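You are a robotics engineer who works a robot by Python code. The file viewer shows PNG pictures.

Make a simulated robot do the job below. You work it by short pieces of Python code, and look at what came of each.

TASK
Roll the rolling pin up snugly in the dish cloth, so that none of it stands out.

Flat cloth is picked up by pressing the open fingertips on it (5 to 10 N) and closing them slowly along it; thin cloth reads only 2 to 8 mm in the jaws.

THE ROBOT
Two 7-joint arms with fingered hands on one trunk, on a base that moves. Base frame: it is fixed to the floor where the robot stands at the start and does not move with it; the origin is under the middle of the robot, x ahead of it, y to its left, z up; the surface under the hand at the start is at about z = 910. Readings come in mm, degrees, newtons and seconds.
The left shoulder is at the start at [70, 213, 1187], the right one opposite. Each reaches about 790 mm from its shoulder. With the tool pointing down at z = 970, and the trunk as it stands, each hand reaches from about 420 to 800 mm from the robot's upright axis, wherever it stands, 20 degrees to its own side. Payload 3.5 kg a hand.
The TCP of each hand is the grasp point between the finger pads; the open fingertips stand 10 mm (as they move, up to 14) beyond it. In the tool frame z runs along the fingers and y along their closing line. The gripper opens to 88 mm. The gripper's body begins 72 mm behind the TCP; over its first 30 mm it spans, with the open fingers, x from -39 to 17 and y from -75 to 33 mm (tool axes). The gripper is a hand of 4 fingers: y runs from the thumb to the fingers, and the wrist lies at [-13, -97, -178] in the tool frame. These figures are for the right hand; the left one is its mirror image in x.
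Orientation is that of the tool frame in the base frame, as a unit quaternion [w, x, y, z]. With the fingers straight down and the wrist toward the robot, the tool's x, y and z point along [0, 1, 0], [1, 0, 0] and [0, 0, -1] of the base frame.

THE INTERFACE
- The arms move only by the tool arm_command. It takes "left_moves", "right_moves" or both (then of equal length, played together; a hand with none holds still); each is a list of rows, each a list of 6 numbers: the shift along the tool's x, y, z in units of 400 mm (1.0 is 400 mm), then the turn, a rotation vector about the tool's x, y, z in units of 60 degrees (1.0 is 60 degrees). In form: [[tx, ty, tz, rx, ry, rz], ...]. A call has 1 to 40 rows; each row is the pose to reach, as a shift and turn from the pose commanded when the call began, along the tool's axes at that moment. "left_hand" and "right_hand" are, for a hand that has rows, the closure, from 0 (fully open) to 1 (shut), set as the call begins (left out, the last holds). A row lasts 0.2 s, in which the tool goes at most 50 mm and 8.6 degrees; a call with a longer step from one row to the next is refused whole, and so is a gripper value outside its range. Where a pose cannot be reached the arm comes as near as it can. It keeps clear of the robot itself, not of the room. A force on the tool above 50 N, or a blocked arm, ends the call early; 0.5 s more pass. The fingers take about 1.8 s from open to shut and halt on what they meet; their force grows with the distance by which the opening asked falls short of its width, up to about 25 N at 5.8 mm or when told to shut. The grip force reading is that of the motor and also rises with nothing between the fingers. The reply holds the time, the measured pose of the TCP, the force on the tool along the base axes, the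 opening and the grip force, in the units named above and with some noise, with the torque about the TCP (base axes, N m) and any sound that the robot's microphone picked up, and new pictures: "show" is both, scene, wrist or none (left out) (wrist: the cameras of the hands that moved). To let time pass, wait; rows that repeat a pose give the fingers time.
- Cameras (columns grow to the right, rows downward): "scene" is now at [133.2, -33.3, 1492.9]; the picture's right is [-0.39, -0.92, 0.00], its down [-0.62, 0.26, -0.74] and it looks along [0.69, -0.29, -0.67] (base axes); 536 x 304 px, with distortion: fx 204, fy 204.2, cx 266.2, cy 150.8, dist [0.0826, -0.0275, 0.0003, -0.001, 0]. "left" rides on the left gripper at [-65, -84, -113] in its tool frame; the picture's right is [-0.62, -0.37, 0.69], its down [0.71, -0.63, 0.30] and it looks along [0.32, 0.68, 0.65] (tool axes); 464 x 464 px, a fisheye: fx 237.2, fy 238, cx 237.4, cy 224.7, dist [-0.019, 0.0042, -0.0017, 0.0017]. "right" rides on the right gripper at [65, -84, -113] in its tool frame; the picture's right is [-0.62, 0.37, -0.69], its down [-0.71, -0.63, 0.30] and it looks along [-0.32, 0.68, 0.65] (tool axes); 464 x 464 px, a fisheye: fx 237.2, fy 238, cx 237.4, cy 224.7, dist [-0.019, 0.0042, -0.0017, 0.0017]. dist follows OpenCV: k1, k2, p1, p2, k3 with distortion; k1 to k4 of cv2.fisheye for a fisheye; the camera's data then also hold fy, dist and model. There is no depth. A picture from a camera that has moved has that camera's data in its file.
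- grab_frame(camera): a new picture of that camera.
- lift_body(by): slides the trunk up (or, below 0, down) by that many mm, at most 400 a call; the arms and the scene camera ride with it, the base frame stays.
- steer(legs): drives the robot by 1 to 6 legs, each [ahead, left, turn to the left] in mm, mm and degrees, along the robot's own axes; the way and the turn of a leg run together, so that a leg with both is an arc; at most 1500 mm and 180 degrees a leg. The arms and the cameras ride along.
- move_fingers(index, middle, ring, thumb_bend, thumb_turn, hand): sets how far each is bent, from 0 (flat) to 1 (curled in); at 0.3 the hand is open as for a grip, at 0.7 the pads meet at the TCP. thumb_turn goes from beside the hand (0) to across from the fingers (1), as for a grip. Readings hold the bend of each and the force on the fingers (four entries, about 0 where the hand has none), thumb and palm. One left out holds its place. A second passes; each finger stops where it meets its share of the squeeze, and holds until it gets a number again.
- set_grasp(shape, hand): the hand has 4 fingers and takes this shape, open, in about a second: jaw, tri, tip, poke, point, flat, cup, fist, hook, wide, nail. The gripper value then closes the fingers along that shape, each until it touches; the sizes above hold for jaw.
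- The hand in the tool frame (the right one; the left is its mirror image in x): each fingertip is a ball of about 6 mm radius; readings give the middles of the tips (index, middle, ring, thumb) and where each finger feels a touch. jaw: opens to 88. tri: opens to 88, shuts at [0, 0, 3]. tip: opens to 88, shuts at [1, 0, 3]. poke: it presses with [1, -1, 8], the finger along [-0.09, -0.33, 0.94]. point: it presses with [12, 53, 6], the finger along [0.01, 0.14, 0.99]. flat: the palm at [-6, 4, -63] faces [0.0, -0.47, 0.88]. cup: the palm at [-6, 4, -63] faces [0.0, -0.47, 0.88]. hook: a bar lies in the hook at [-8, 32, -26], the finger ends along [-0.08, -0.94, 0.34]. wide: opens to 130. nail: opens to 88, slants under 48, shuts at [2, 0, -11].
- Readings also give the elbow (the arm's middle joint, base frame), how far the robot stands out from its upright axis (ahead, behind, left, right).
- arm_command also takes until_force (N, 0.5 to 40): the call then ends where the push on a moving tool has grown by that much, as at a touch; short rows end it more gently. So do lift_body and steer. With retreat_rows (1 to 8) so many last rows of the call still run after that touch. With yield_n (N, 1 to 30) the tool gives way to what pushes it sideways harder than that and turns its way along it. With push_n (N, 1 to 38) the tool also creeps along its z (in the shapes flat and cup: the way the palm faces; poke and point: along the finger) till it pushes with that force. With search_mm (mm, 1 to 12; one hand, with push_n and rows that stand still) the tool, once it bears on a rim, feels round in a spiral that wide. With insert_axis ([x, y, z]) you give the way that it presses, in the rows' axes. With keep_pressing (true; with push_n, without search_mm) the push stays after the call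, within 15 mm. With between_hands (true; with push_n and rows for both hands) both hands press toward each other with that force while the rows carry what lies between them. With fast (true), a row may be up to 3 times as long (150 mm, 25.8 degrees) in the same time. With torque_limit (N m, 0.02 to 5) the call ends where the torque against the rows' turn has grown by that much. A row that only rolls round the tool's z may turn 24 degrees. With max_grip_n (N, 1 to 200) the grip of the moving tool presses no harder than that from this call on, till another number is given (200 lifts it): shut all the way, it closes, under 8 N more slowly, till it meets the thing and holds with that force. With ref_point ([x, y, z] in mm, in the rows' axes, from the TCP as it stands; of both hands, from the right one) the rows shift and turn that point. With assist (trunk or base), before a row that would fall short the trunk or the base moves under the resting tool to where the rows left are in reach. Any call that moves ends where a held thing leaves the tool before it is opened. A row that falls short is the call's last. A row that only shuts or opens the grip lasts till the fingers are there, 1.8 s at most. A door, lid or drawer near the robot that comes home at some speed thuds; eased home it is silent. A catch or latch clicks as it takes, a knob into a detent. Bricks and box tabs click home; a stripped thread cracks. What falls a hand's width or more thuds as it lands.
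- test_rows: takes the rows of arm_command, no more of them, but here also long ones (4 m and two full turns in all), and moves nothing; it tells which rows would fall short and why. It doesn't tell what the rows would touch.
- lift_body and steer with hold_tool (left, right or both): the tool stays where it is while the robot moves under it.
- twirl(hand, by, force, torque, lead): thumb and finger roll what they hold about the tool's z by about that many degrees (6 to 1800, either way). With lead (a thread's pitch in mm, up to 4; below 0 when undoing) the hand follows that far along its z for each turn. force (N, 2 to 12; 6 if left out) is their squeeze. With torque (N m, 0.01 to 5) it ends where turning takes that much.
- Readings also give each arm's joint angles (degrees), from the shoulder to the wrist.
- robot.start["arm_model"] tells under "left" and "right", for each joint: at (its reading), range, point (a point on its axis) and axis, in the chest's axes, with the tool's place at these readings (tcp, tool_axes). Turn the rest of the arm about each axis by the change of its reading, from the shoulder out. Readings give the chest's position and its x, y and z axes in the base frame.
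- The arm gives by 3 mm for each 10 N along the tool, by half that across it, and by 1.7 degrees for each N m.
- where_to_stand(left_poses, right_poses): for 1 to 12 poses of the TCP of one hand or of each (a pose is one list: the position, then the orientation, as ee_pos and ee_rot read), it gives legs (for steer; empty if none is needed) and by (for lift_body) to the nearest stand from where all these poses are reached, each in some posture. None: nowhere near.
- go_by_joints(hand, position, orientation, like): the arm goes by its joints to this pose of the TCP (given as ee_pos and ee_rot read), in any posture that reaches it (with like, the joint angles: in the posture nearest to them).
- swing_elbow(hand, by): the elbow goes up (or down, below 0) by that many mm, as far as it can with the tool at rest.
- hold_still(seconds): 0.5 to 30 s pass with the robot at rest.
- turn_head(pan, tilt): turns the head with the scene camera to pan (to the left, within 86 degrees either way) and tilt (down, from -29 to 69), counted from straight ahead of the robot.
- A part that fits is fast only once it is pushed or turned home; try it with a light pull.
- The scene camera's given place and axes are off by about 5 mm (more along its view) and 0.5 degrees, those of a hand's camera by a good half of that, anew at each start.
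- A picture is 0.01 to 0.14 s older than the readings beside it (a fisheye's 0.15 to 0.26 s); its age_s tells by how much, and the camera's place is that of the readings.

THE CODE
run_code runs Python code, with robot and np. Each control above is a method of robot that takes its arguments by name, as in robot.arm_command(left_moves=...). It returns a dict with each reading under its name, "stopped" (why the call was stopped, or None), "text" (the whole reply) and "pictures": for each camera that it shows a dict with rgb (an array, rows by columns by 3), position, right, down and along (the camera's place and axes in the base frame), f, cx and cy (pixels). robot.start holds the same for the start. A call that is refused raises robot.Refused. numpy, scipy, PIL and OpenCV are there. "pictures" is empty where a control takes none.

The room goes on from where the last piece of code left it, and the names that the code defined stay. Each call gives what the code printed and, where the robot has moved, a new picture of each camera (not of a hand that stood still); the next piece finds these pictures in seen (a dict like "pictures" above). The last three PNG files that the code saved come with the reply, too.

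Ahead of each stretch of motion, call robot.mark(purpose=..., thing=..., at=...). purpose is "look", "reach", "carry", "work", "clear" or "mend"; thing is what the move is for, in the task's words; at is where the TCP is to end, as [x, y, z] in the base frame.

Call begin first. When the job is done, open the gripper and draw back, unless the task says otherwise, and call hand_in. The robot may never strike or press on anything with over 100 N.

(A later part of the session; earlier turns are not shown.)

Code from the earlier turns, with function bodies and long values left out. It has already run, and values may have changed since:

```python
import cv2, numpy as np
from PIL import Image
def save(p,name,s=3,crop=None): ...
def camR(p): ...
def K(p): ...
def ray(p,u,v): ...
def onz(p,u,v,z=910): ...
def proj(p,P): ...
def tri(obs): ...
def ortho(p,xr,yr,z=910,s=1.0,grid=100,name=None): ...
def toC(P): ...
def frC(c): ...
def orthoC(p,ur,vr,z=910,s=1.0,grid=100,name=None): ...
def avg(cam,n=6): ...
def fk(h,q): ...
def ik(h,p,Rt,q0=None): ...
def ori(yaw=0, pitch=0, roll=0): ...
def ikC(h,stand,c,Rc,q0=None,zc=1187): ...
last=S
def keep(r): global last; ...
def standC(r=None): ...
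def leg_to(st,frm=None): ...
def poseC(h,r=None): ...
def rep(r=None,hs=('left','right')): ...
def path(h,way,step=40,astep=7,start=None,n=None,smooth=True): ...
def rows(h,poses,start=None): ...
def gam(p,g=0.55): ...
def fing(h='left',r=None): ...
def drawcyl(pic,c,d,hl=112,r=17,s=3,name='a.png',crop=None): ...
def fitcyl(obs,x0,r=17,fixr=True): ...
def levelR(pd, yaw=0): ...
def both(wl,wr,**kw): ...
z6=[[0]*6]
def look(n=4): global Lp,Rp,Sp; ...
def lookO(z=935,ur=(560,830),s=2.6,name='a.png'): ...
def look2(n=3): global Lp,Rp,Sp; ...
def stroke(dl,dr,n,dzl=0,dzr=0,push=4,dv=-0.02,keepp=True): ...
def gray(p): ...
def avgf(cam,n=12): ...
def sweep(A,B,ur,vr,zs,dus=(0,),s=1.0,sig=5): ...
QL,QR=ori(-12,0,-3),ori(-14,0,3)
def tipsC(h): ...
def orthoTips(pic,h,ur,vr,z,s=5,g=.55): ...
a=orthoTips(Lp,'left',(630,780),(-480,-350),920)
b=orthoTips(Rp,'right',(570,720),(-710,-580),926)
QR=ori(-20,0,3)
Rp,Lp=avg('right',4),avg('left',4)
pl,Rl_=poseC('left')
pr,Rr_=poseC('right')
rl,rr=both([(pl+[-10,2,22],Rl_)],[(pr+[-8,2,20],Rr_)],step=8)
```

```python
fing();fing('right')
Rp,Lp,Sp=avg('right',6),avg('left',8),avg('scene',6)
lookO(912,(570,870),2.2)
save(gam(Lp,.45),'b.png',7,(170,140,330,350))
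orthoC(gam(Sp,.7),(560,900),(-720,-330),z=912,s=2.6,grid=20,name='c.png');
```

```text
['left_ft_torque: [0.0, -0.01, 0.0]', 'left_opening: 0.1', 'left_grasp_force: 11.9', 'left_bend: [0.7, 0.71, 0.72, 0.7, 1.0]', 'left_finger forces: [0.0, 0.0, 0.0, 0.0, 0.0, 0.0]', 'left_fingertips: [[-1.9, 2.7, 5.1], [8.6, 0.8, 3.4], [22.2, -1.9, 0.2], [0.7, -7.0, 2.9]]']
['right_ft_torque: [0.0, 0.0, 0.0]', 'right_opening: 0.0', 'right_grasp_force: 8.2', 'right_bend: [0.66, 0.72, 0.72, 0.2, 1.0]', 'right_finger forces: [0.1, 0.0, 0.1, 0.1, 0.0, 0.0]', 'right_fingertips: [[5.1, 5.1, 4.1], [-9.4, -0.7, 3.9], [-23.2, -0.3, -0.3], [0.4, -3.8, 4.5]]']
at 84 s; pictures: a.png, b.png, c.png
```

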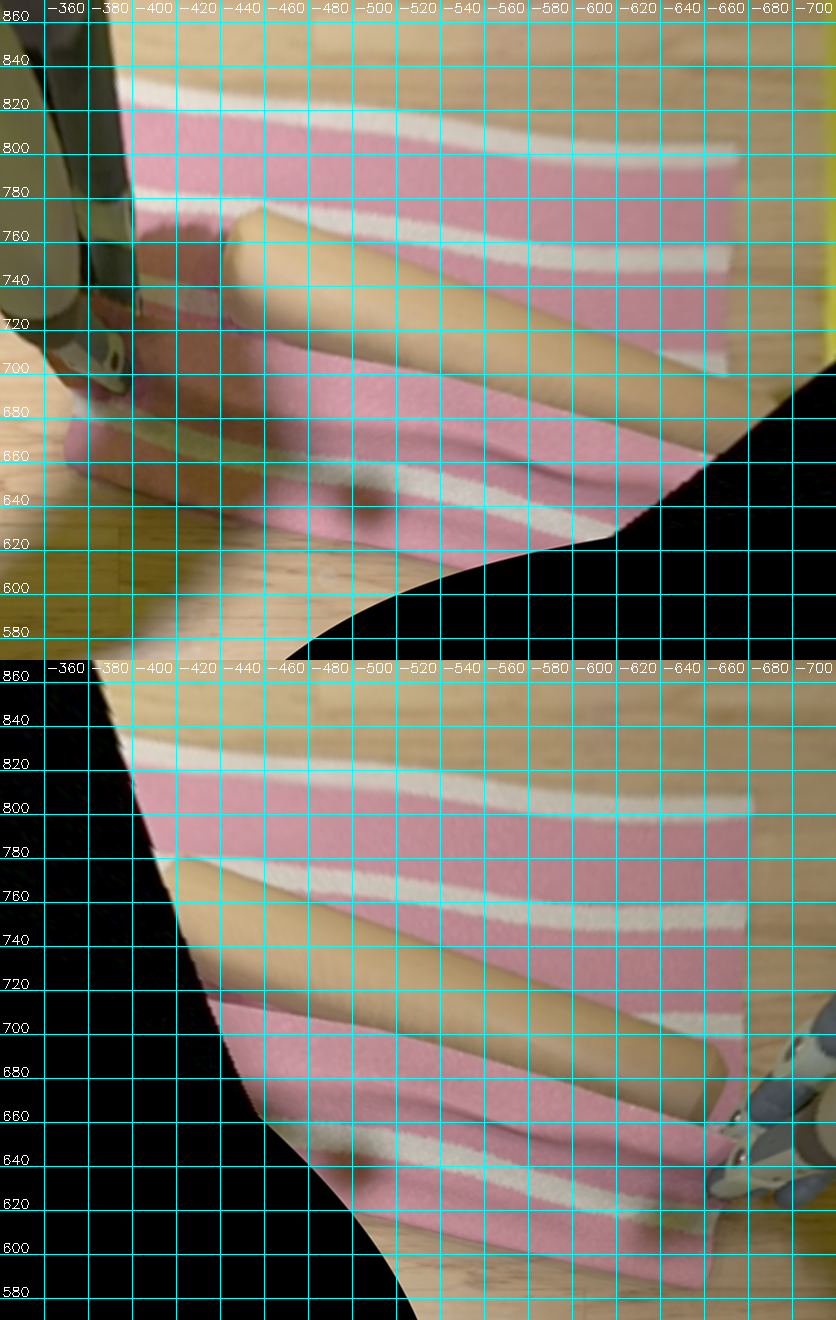

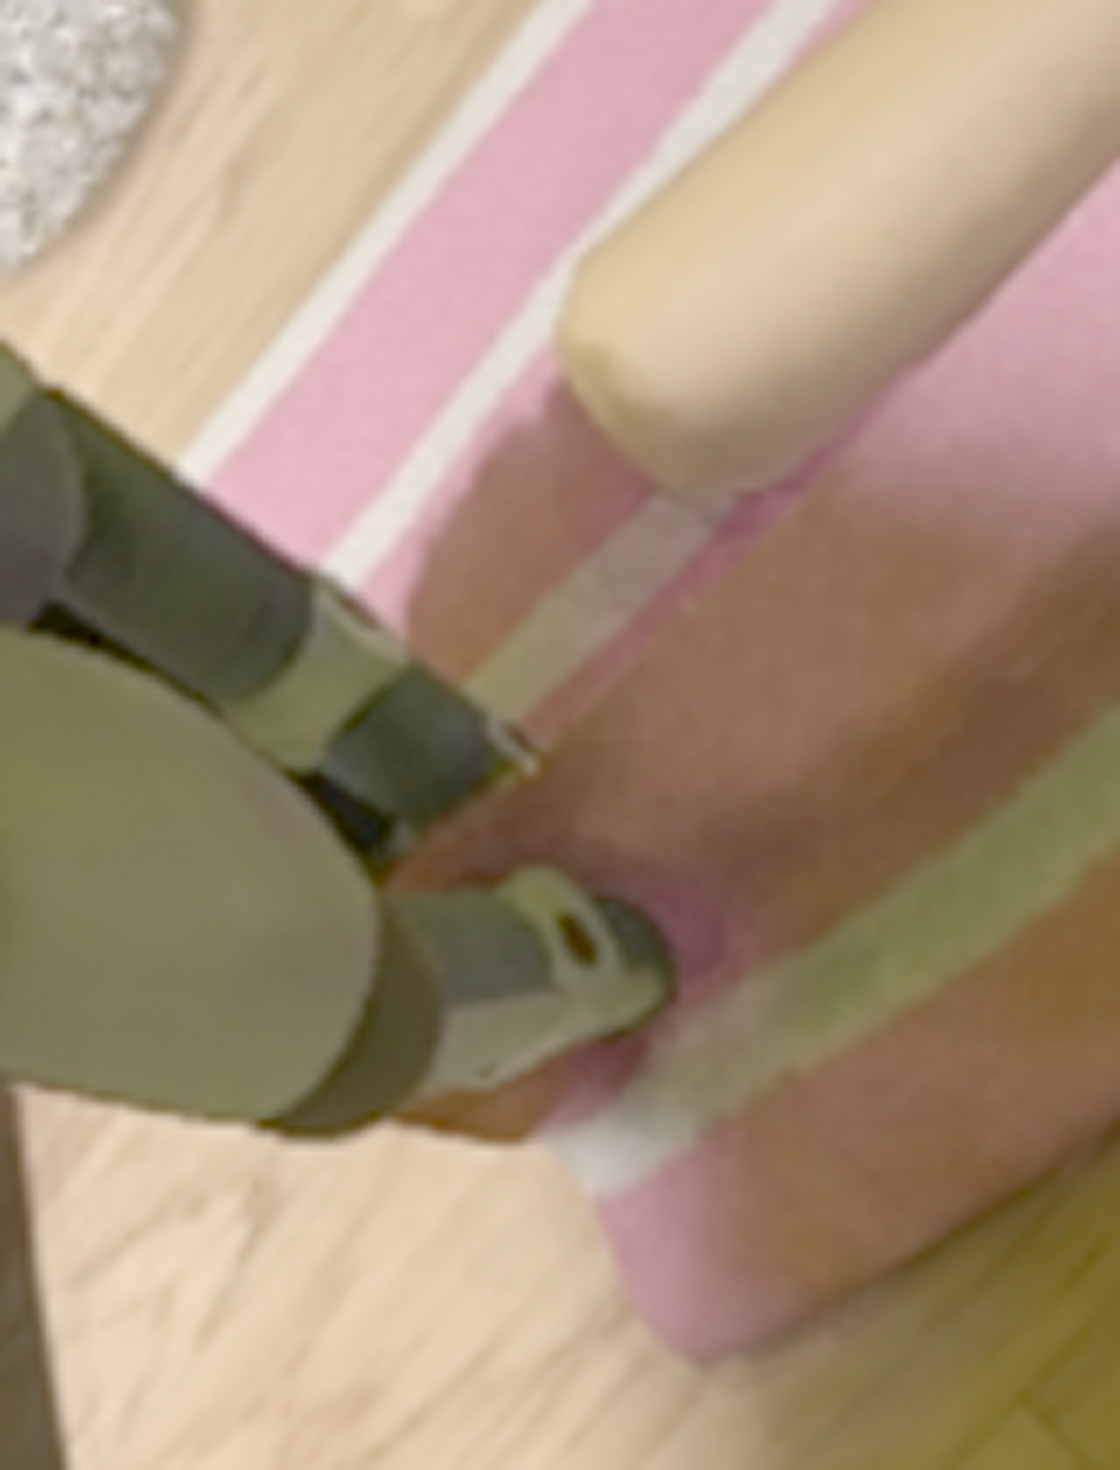

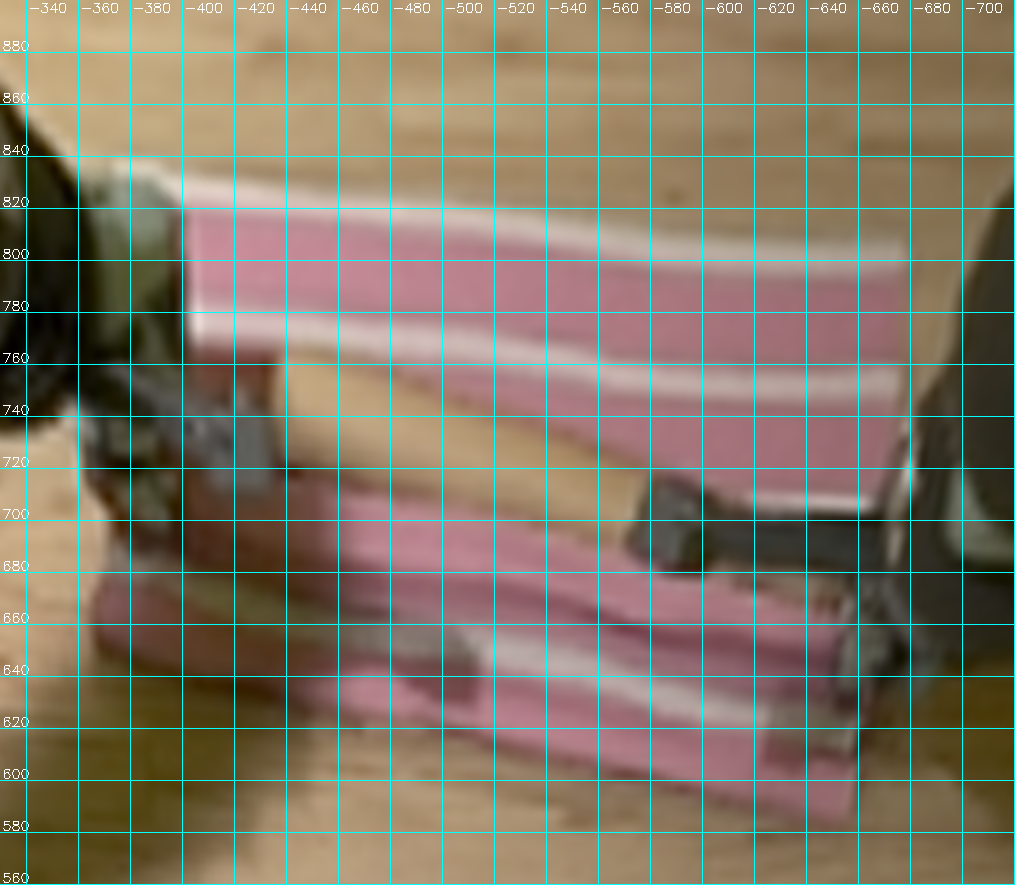

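```python
pl,Rl_=poseC('left'); pr,Rr_=poseC('right')
rl,rr=both([(pl+[-24,2,10],ori(-11,0,-3))],[(pr+[-20,2,12],ori(-18,0,3))],step=8)
r=keep(robot.arm_command(left_moves=rl,right_moves=rr)); rep()
Rp,Lp,Sp=avg('right',4),avg('left',6),avg('scene',6)
lookO(912,(570,870),2.2)
save(gam(Lp,.45),'b.png',5,(150,100,380,370))
orthoC(gam(Sp,.7),(560,900),(-720,-330),z=912,s=2.6,grid=20,name='c.png');
```

```text
t 85.7 stopped None stand [  71.  -487.9   -0.4] chest z 1185.7
left pos [ 662.9 -404.1  953.9] ypr [-11.5  -0.   -3.1] F [-0.2 -0.3 -0.1] T [-0.02, -0.02, 0.0] open 0.1 grip 11.7 ff [0.0, 0.0, 0.0, 0.0, 0.0, 0.0] elbow [ 407.4 -206.2 1311.3]
right pos [ 608.  -656.4  954.5] ypr [-18.2  -0.1   3.1] F [-0.4 -0.   0.2] T [0.03, -0.01, -0.01] open 0.0 grip 12.0 ff [0.1, 0.1, 0.0, 0.1, 0.0, 0.1] elbow [ 376.6 -746.2 1364.1]
at 86 s; pictures: scene, right, left, a.png, b.png, c.png
```

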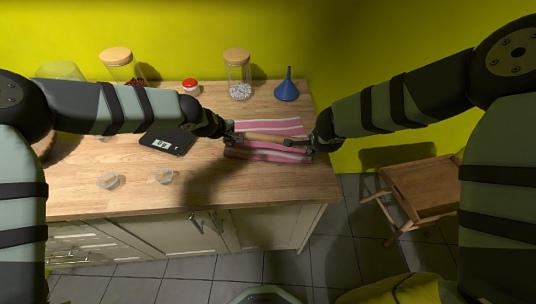

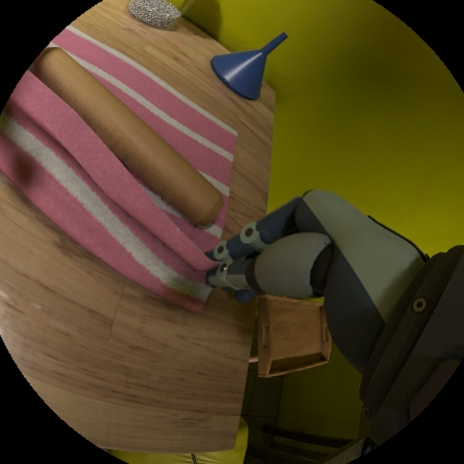

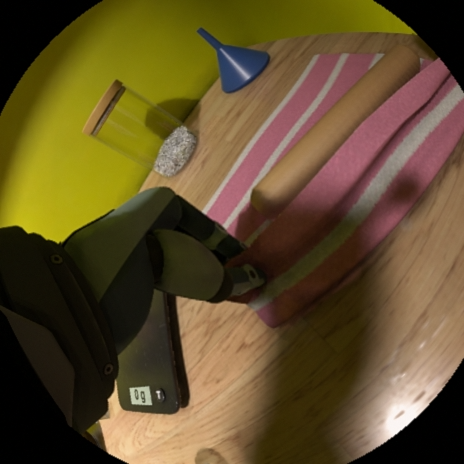

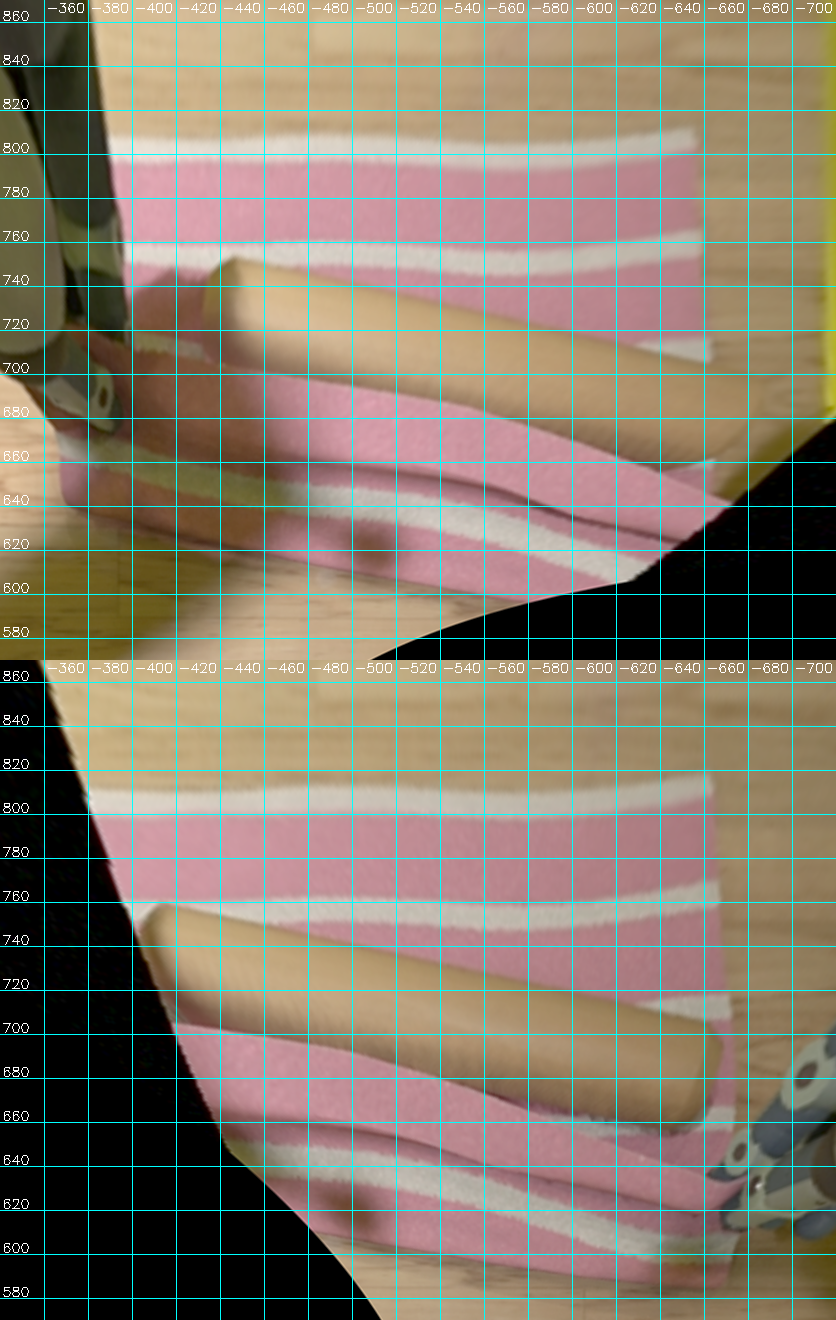

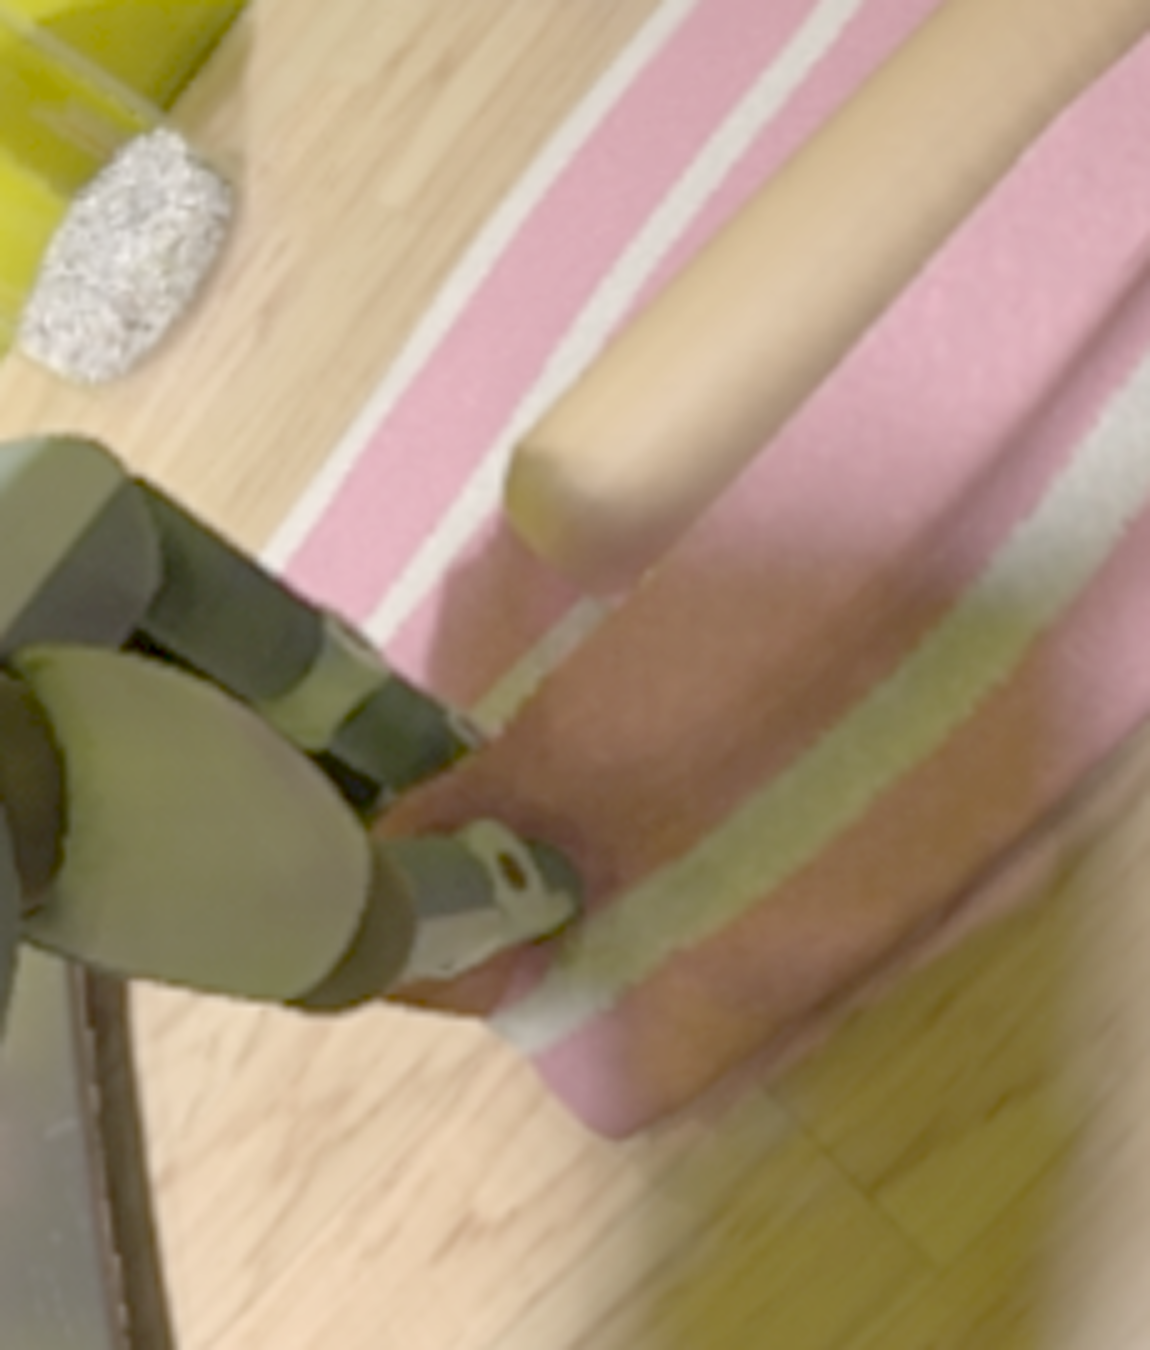

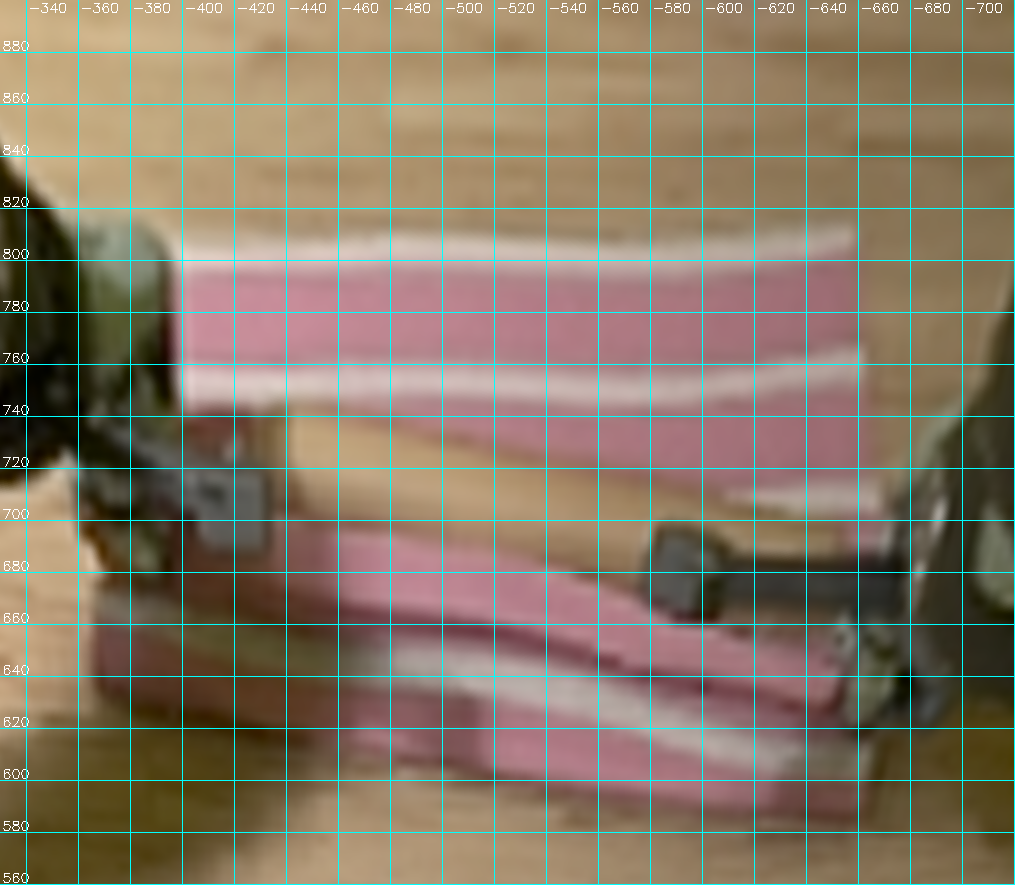

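```python
pl,Rl_=poseC('left')
r=keep(robot.arm_command(left_moves=rows('left',[(pl+[-3,0,0],Rl_),(pl+[-7,0,0],Rl_)]),left_hand=0.9)); fing()
Lq=robot.grab_frame(camera='left')['pictures']['left']
r=keep(robot.arm_command(left_moves=z6*3,left_hand=1.0)); rep(); fing()
Rp,Lp,Sp=avg('right',4),avg('left',6),avg('scene',6)
lookO(912,(570,870),2.2)
save(gam(Lp,.45),'b.png',5,(150,100,380,370)); save(gam(Lq,.45),'c.png',4,(150,100,380,370))
```

```text
['left_ft_torque: [0.01, -0.01, -0.01]', 'left_opening: 9.0', 'left_grasp_force: 0.1', 'left_bend: [0.65, 0.66, 0.66, 0.67, 1.0]', 'left_finger forces: [0.0, 0.0, 0.0, 0.1, 0.1, 0.0]', 'left_fingertips: [[-5.0, 11.8, 2.7], [10.2, 10.7, 2.4], [23.0, 10.6, -0.6], [-0.8, -11.3, 3.0]]']
t 88.8 stopped None stand [  71.  -487.9   -0.4] chest z 1185.7
left pos [ 655.8 -404.9  953.2] ypr [-11.5  -0.   -3.1] F [-0.  -0.5  0.4] T [-0.02, -0.01, -0.02] open 0.0 grip 12.4 ff [0.0, 0.0, 0.0, 0.1, 0.1, 0.0] elbow [ 406.9 -200.6 1311.3]
right pos [ 608.1 -656.4  954.8] ypr [-18.2  -0.1   3. ] F [-1.3 -0.1 -0.3] T [0.02, 0.02, -0.01] open 0.0 grip 12.2 ff [0.0, 0.0, 0.0, 0.1, 0.1, 0.0] elbow [ 376.6 -746.2 1364.1]
['left_mean force: [-0.01, -0.19, 0.37]', 'left_ft_torque: [-0.02, 0.0, -0.02]', 'left_opening: 0.0', 'left_grasp_force: 12.4', 'left_bend: [0.69, 0.71, 0.72, 0.32, 1.0]', 'left_finger forces: [0.0, 0.0, 0.0, 0.1, 0.1, 0.0]', 'left_fingertips: [[-7.4, 2.6, 4.5], [9.1, 1.1, 4.9], [23.0, -1.7, 0.0], [0.1, -4.2, 2.9]]']
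at 92 s; pictures: scene, left, a.png, b.png, c.png
```

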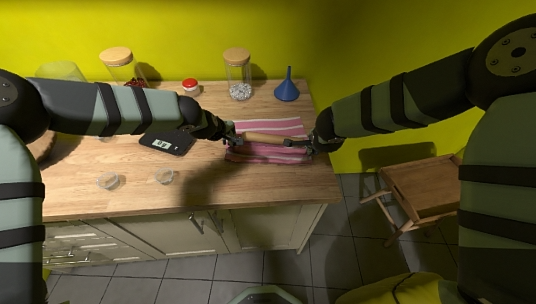

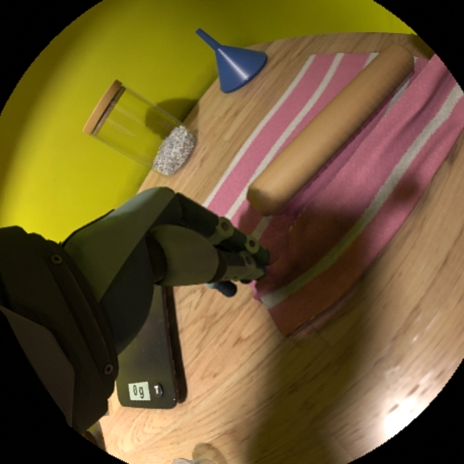

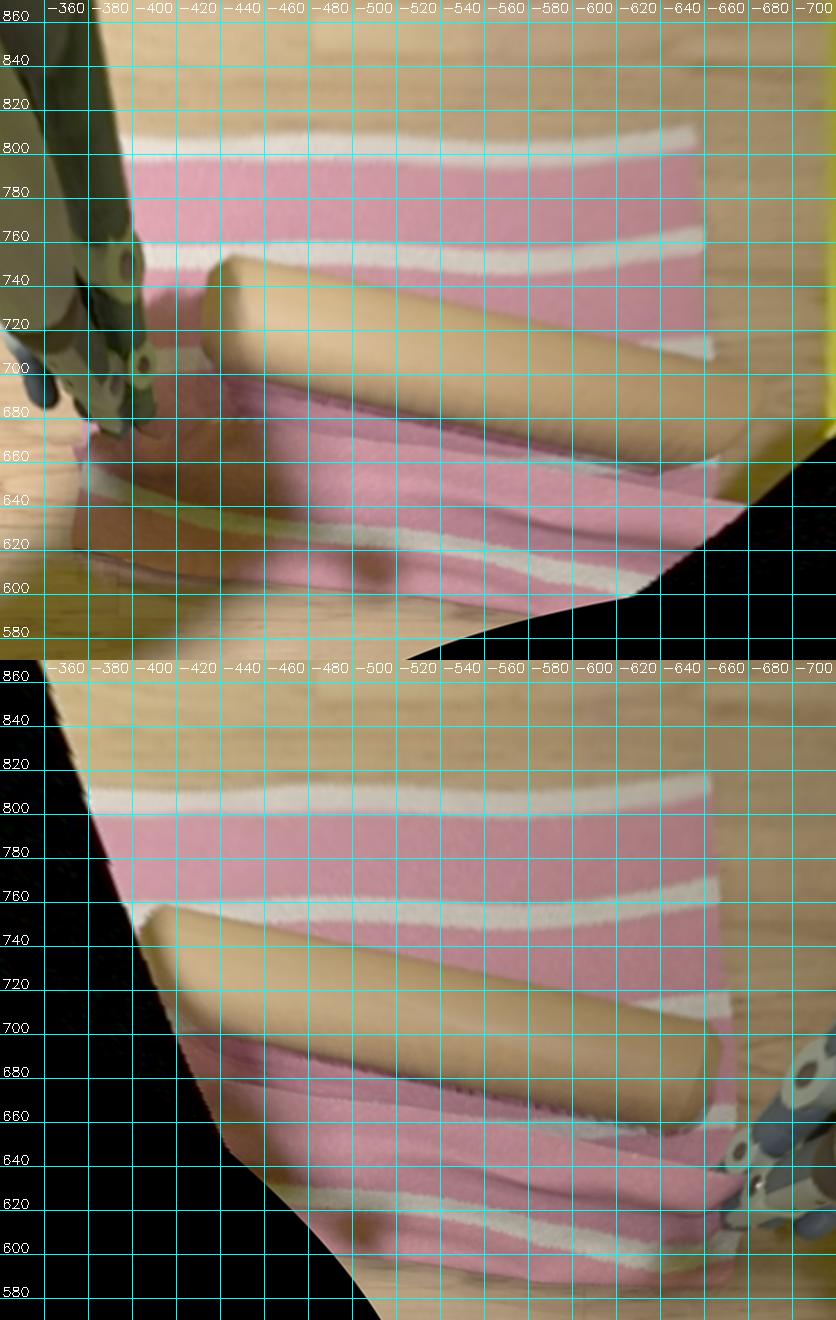

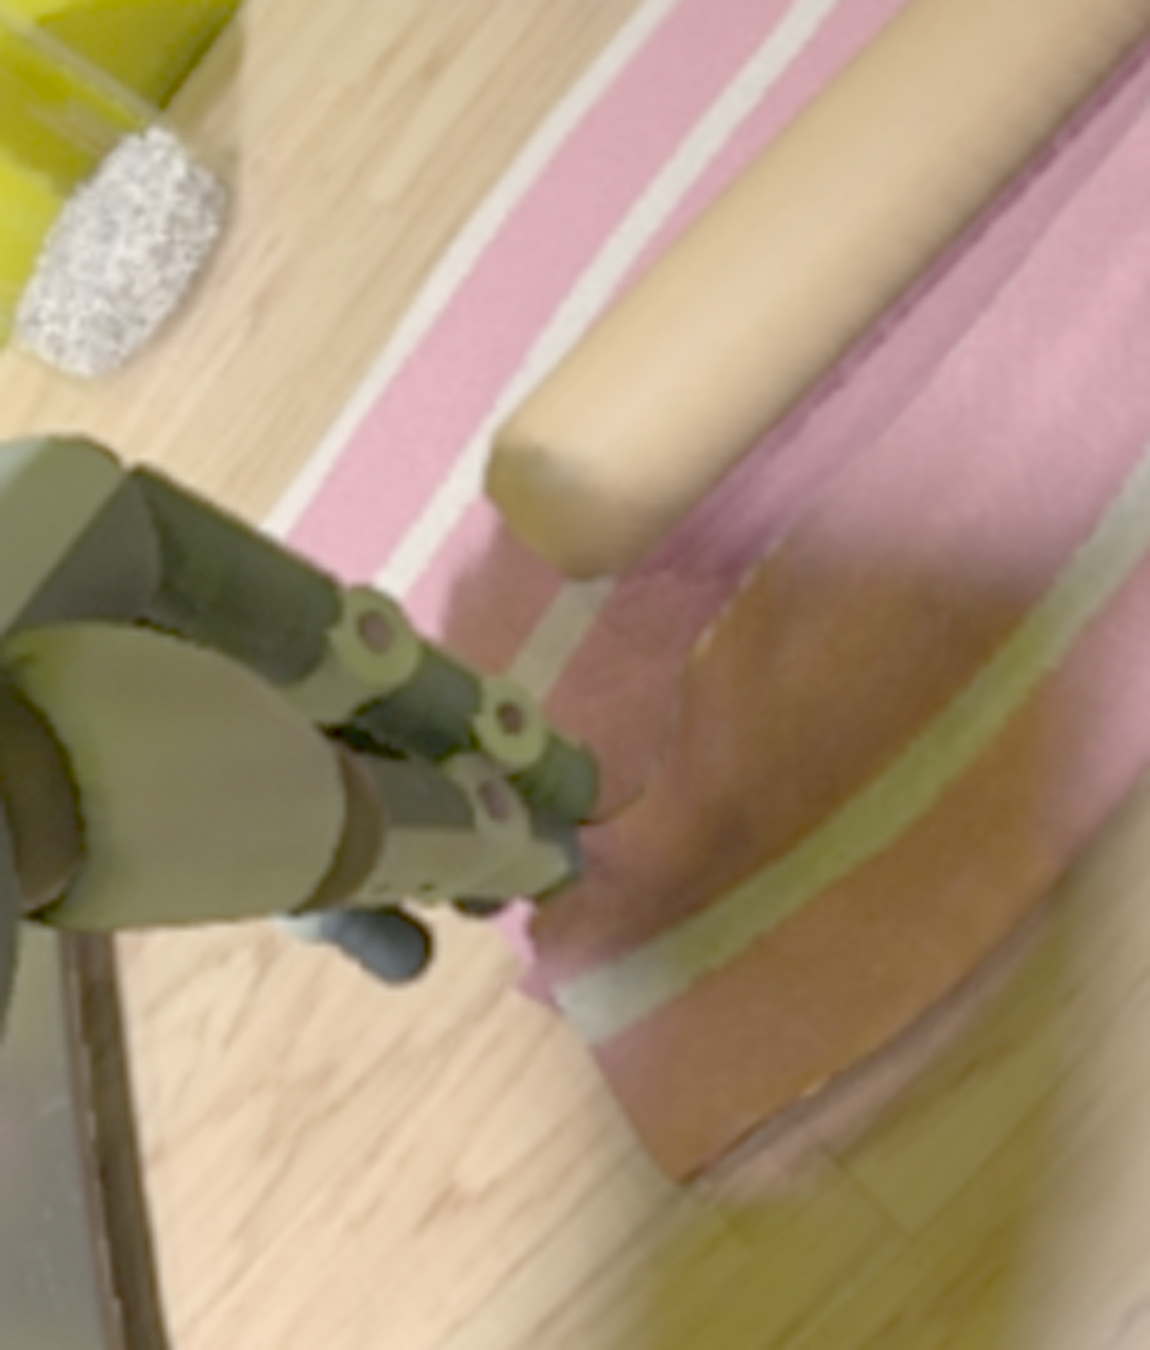

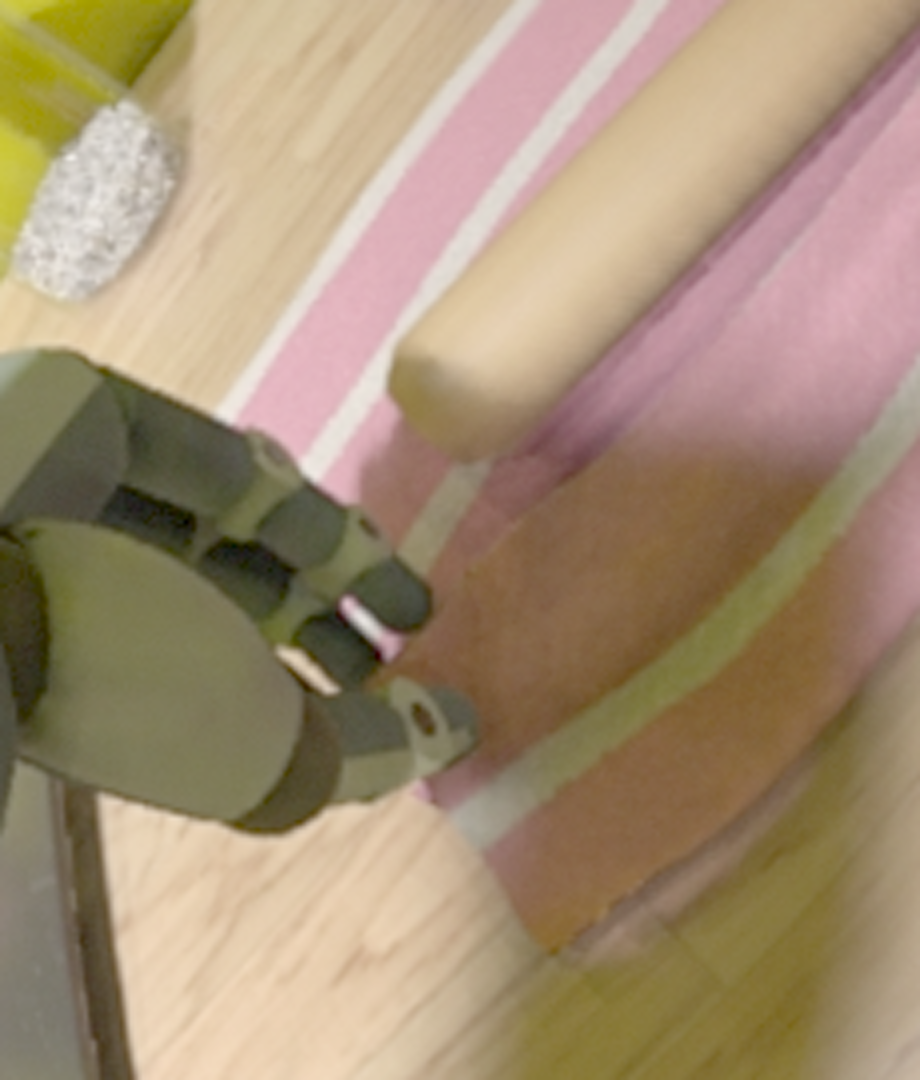

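```python
Lp=avg('left',12); Sp=avg('scene',12)
im=Lp['rgb'][215:345,215:345].astype(float); im=np.clip((im-im.min())/(np.percentile(im,75)-im.min()),0,1)**0.8*255
save(im.astype(np.uint8),'a.png',8)
save(gam(Sp,.6),'b.png',12,(205,115,290,175))
print(tipsC('left'),toC(Lp['position']))
```

```text
[[ 656.8 -412.9  949.1]
 [ 658.6 -396.5  947.8]
 [ 658.7 -382.   951.9]
 [ 651.6 -404.1  950.3]] [ 561.8 -442.6 1070.6]
at 92 s; pictures: a.png, b.png
```

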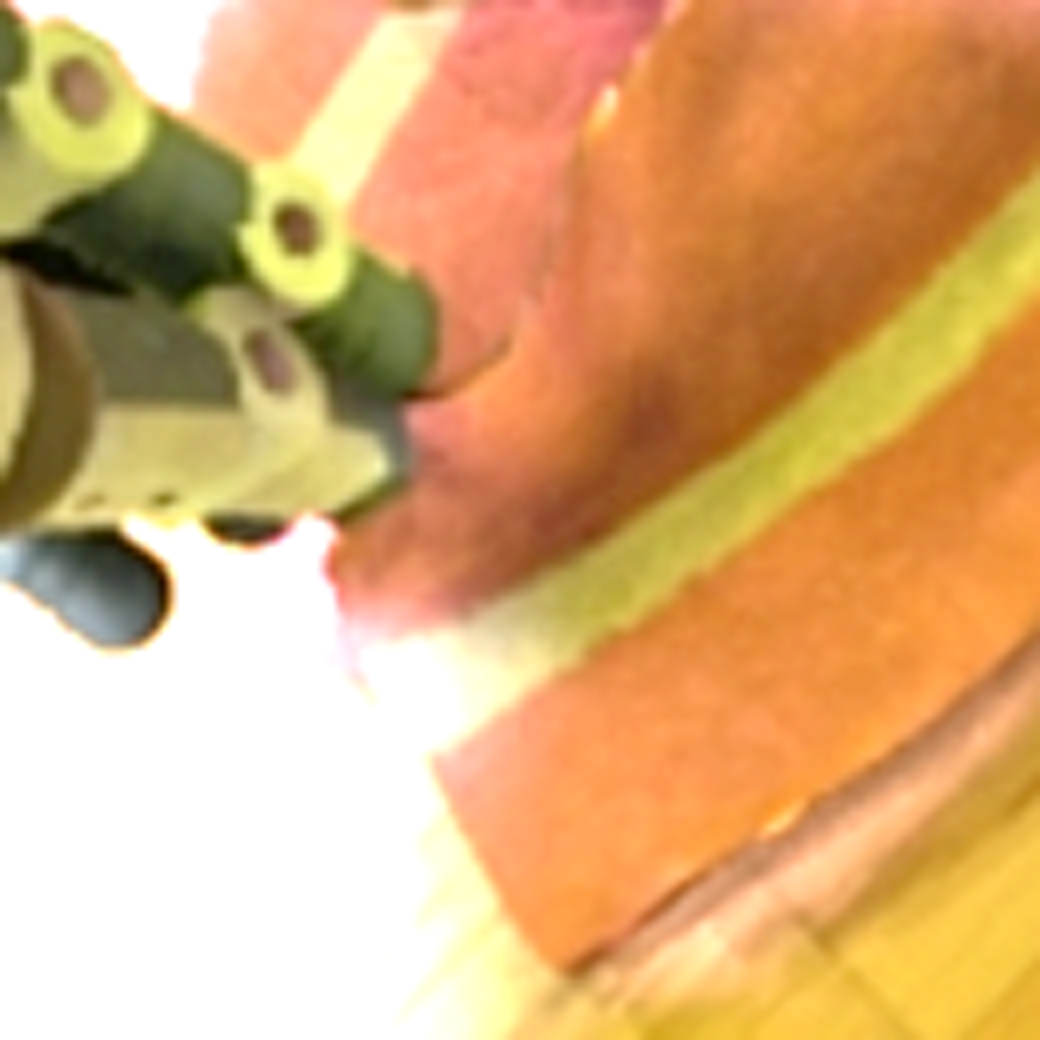

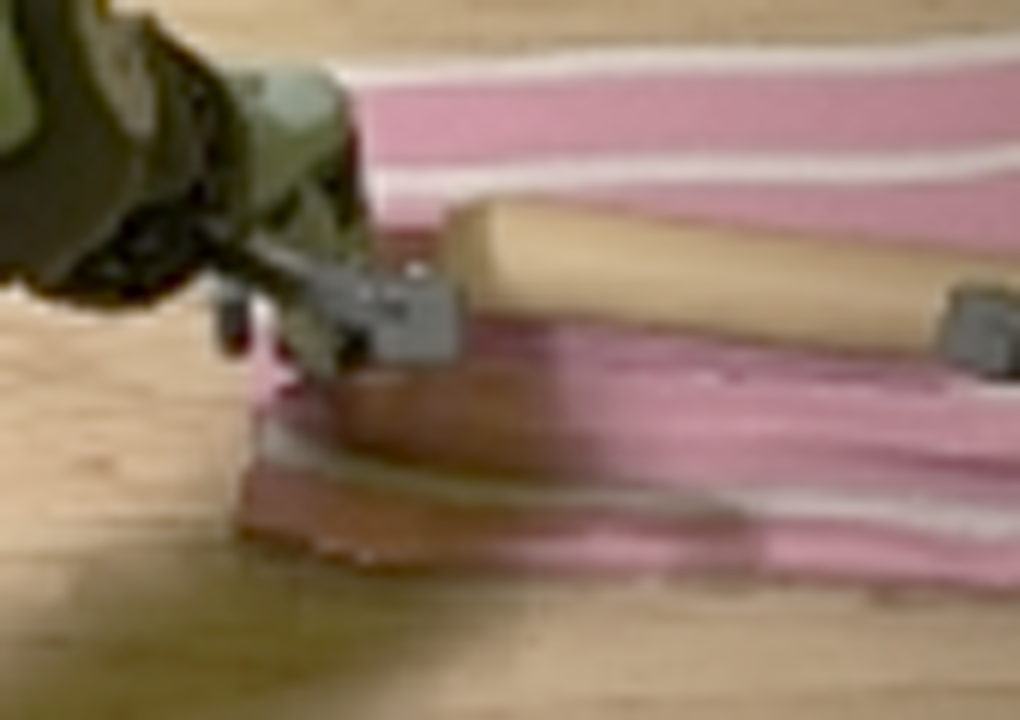

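```python
rl,rr=both([((632,-398,972),ori(-9,0,-3)),((595,-390,976),ori(-7,0,-3))],[((594,-656,960),ori(-13,0,3)),((574,-656,958),ori(-8,0,3))],step=12,astep=4)
robot.mark(purpose='mend',thing='dish cloth',at=frC((513,-383,930)).tolist())
r=keep(robot.arm_command(left_moves=rl,right_moves=rr)); rep()
look()
```

```text
t 93.9 stopped None stand [  71.  -487.9   -0.4] chest z 1185.4
left pos [ 596.8 -389.6  976.7] ypr [-7.   0.2 -2.9] F [0.2 0.2 0.7] T [0.01, -0.03, 0.0] open 0.0 grip 12.1 ff [0.1, 0.0, 0.0, 0.1, 0.1, 0.0] elbow [ 380.9 -183.4 1346.8]
right pos [ 574.5 -655.8  957.2] ypr [-8.   0.1  3. ] F [ 0.3  0.6 -0.6] T [0.01, 0.0, 0.03] open 0.0 grip 12.4 ff [0.1, 0.0, 0.1, 0.0, 0.0, 0.0] elbow [ 357.6 -773.2 1375.6]
at 96 s; pictures: scene, right, left, a.png, b.png, c.png
```

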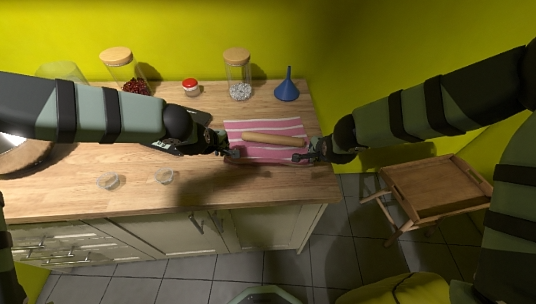

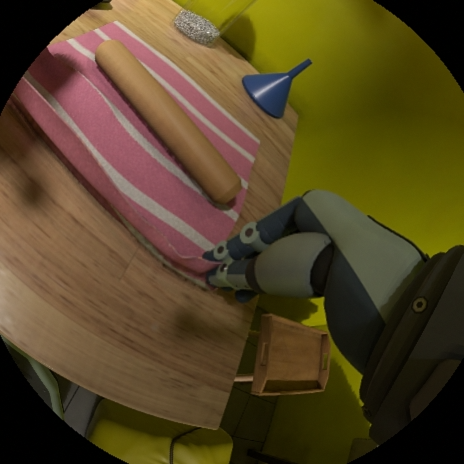

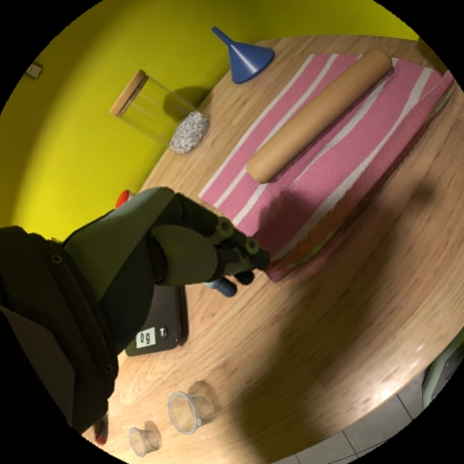

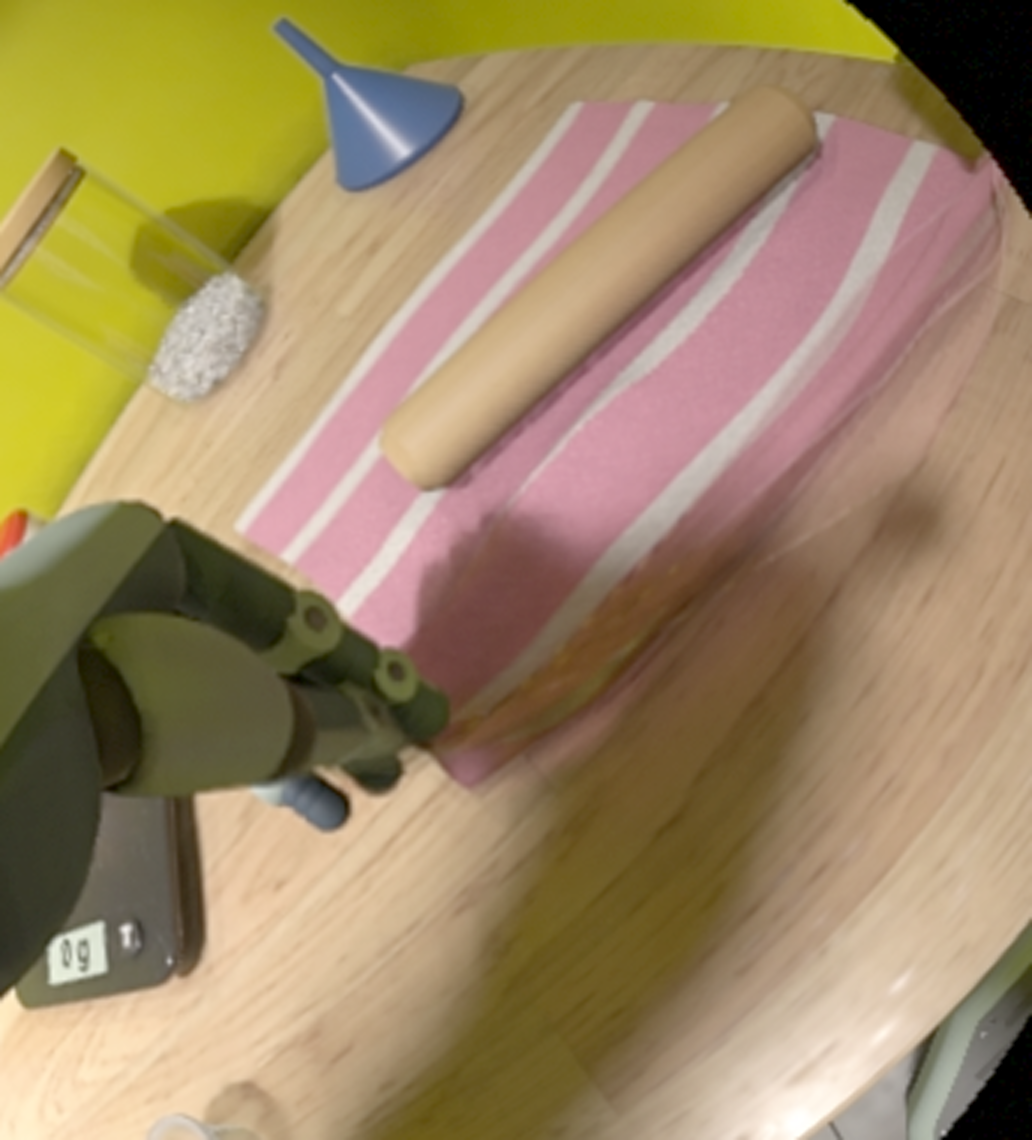

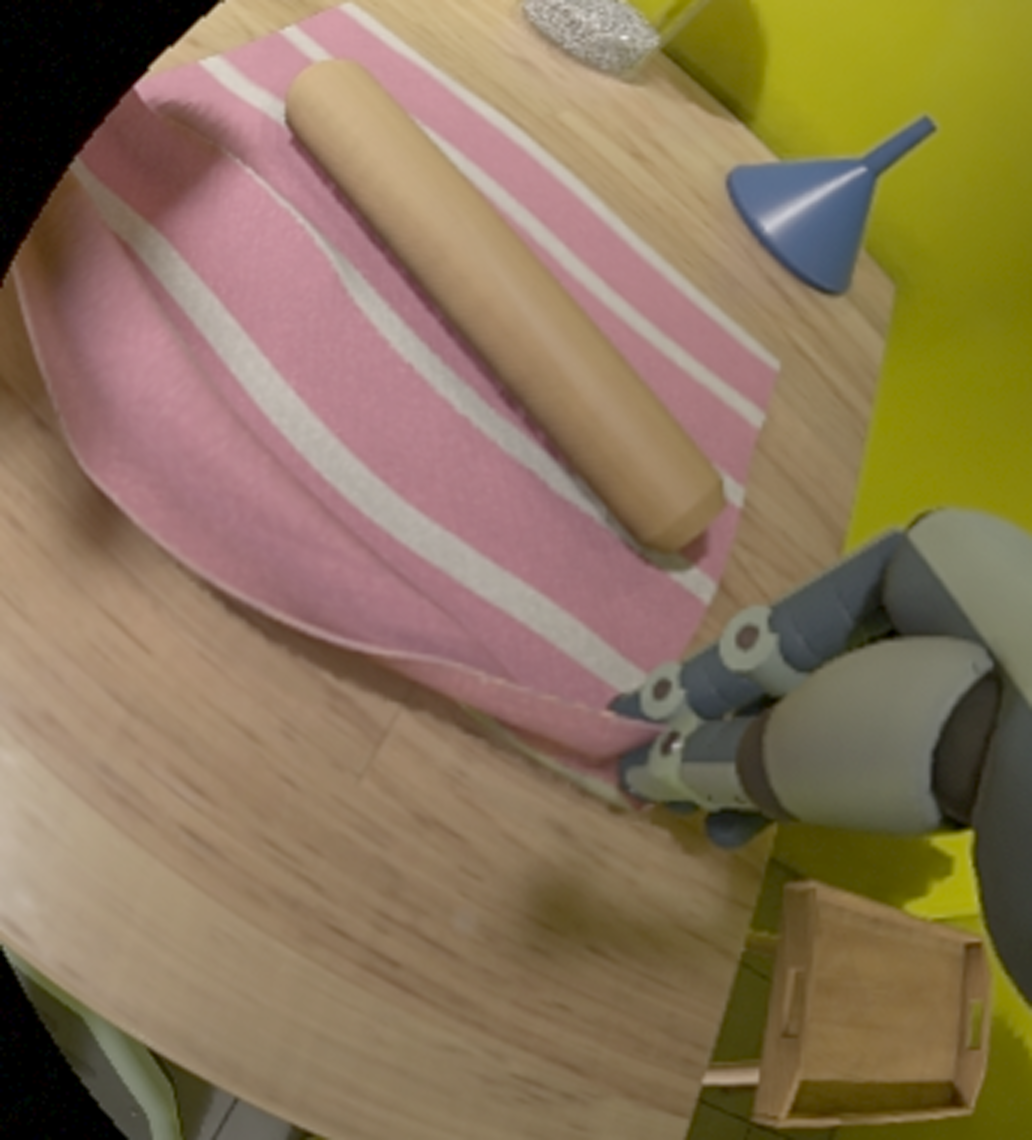

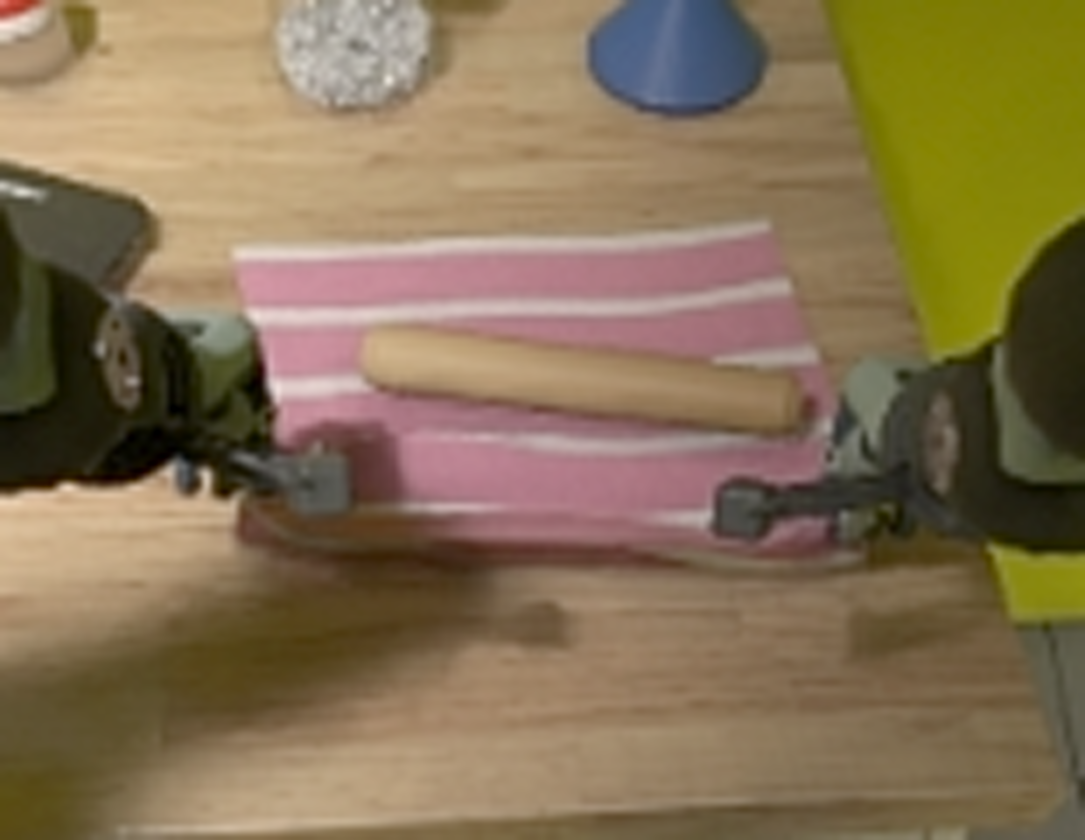

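```python
fing(); look(6)
```

```text
['left_ft_torque: [0.0, -0.03, 0.0]', 'left_opening: 0.0', 'left_grasp_force: 12.1', 'left_bend: [0.7, 0.71, 0.72, 0.32, 1.0]', 'left_finger forces: [0.1, 0.0, 0.0, 0.1, 0.1, 0.0]', 'left_fingertips: [[-9.8, 0.9, 3.1], [7.6, 0.2, 4.1], [23.0, -1.7, 0.0], [-0.3, -0.8, 2.8]]']
at 96 s; pictures: a.png, b.png, c.png
```

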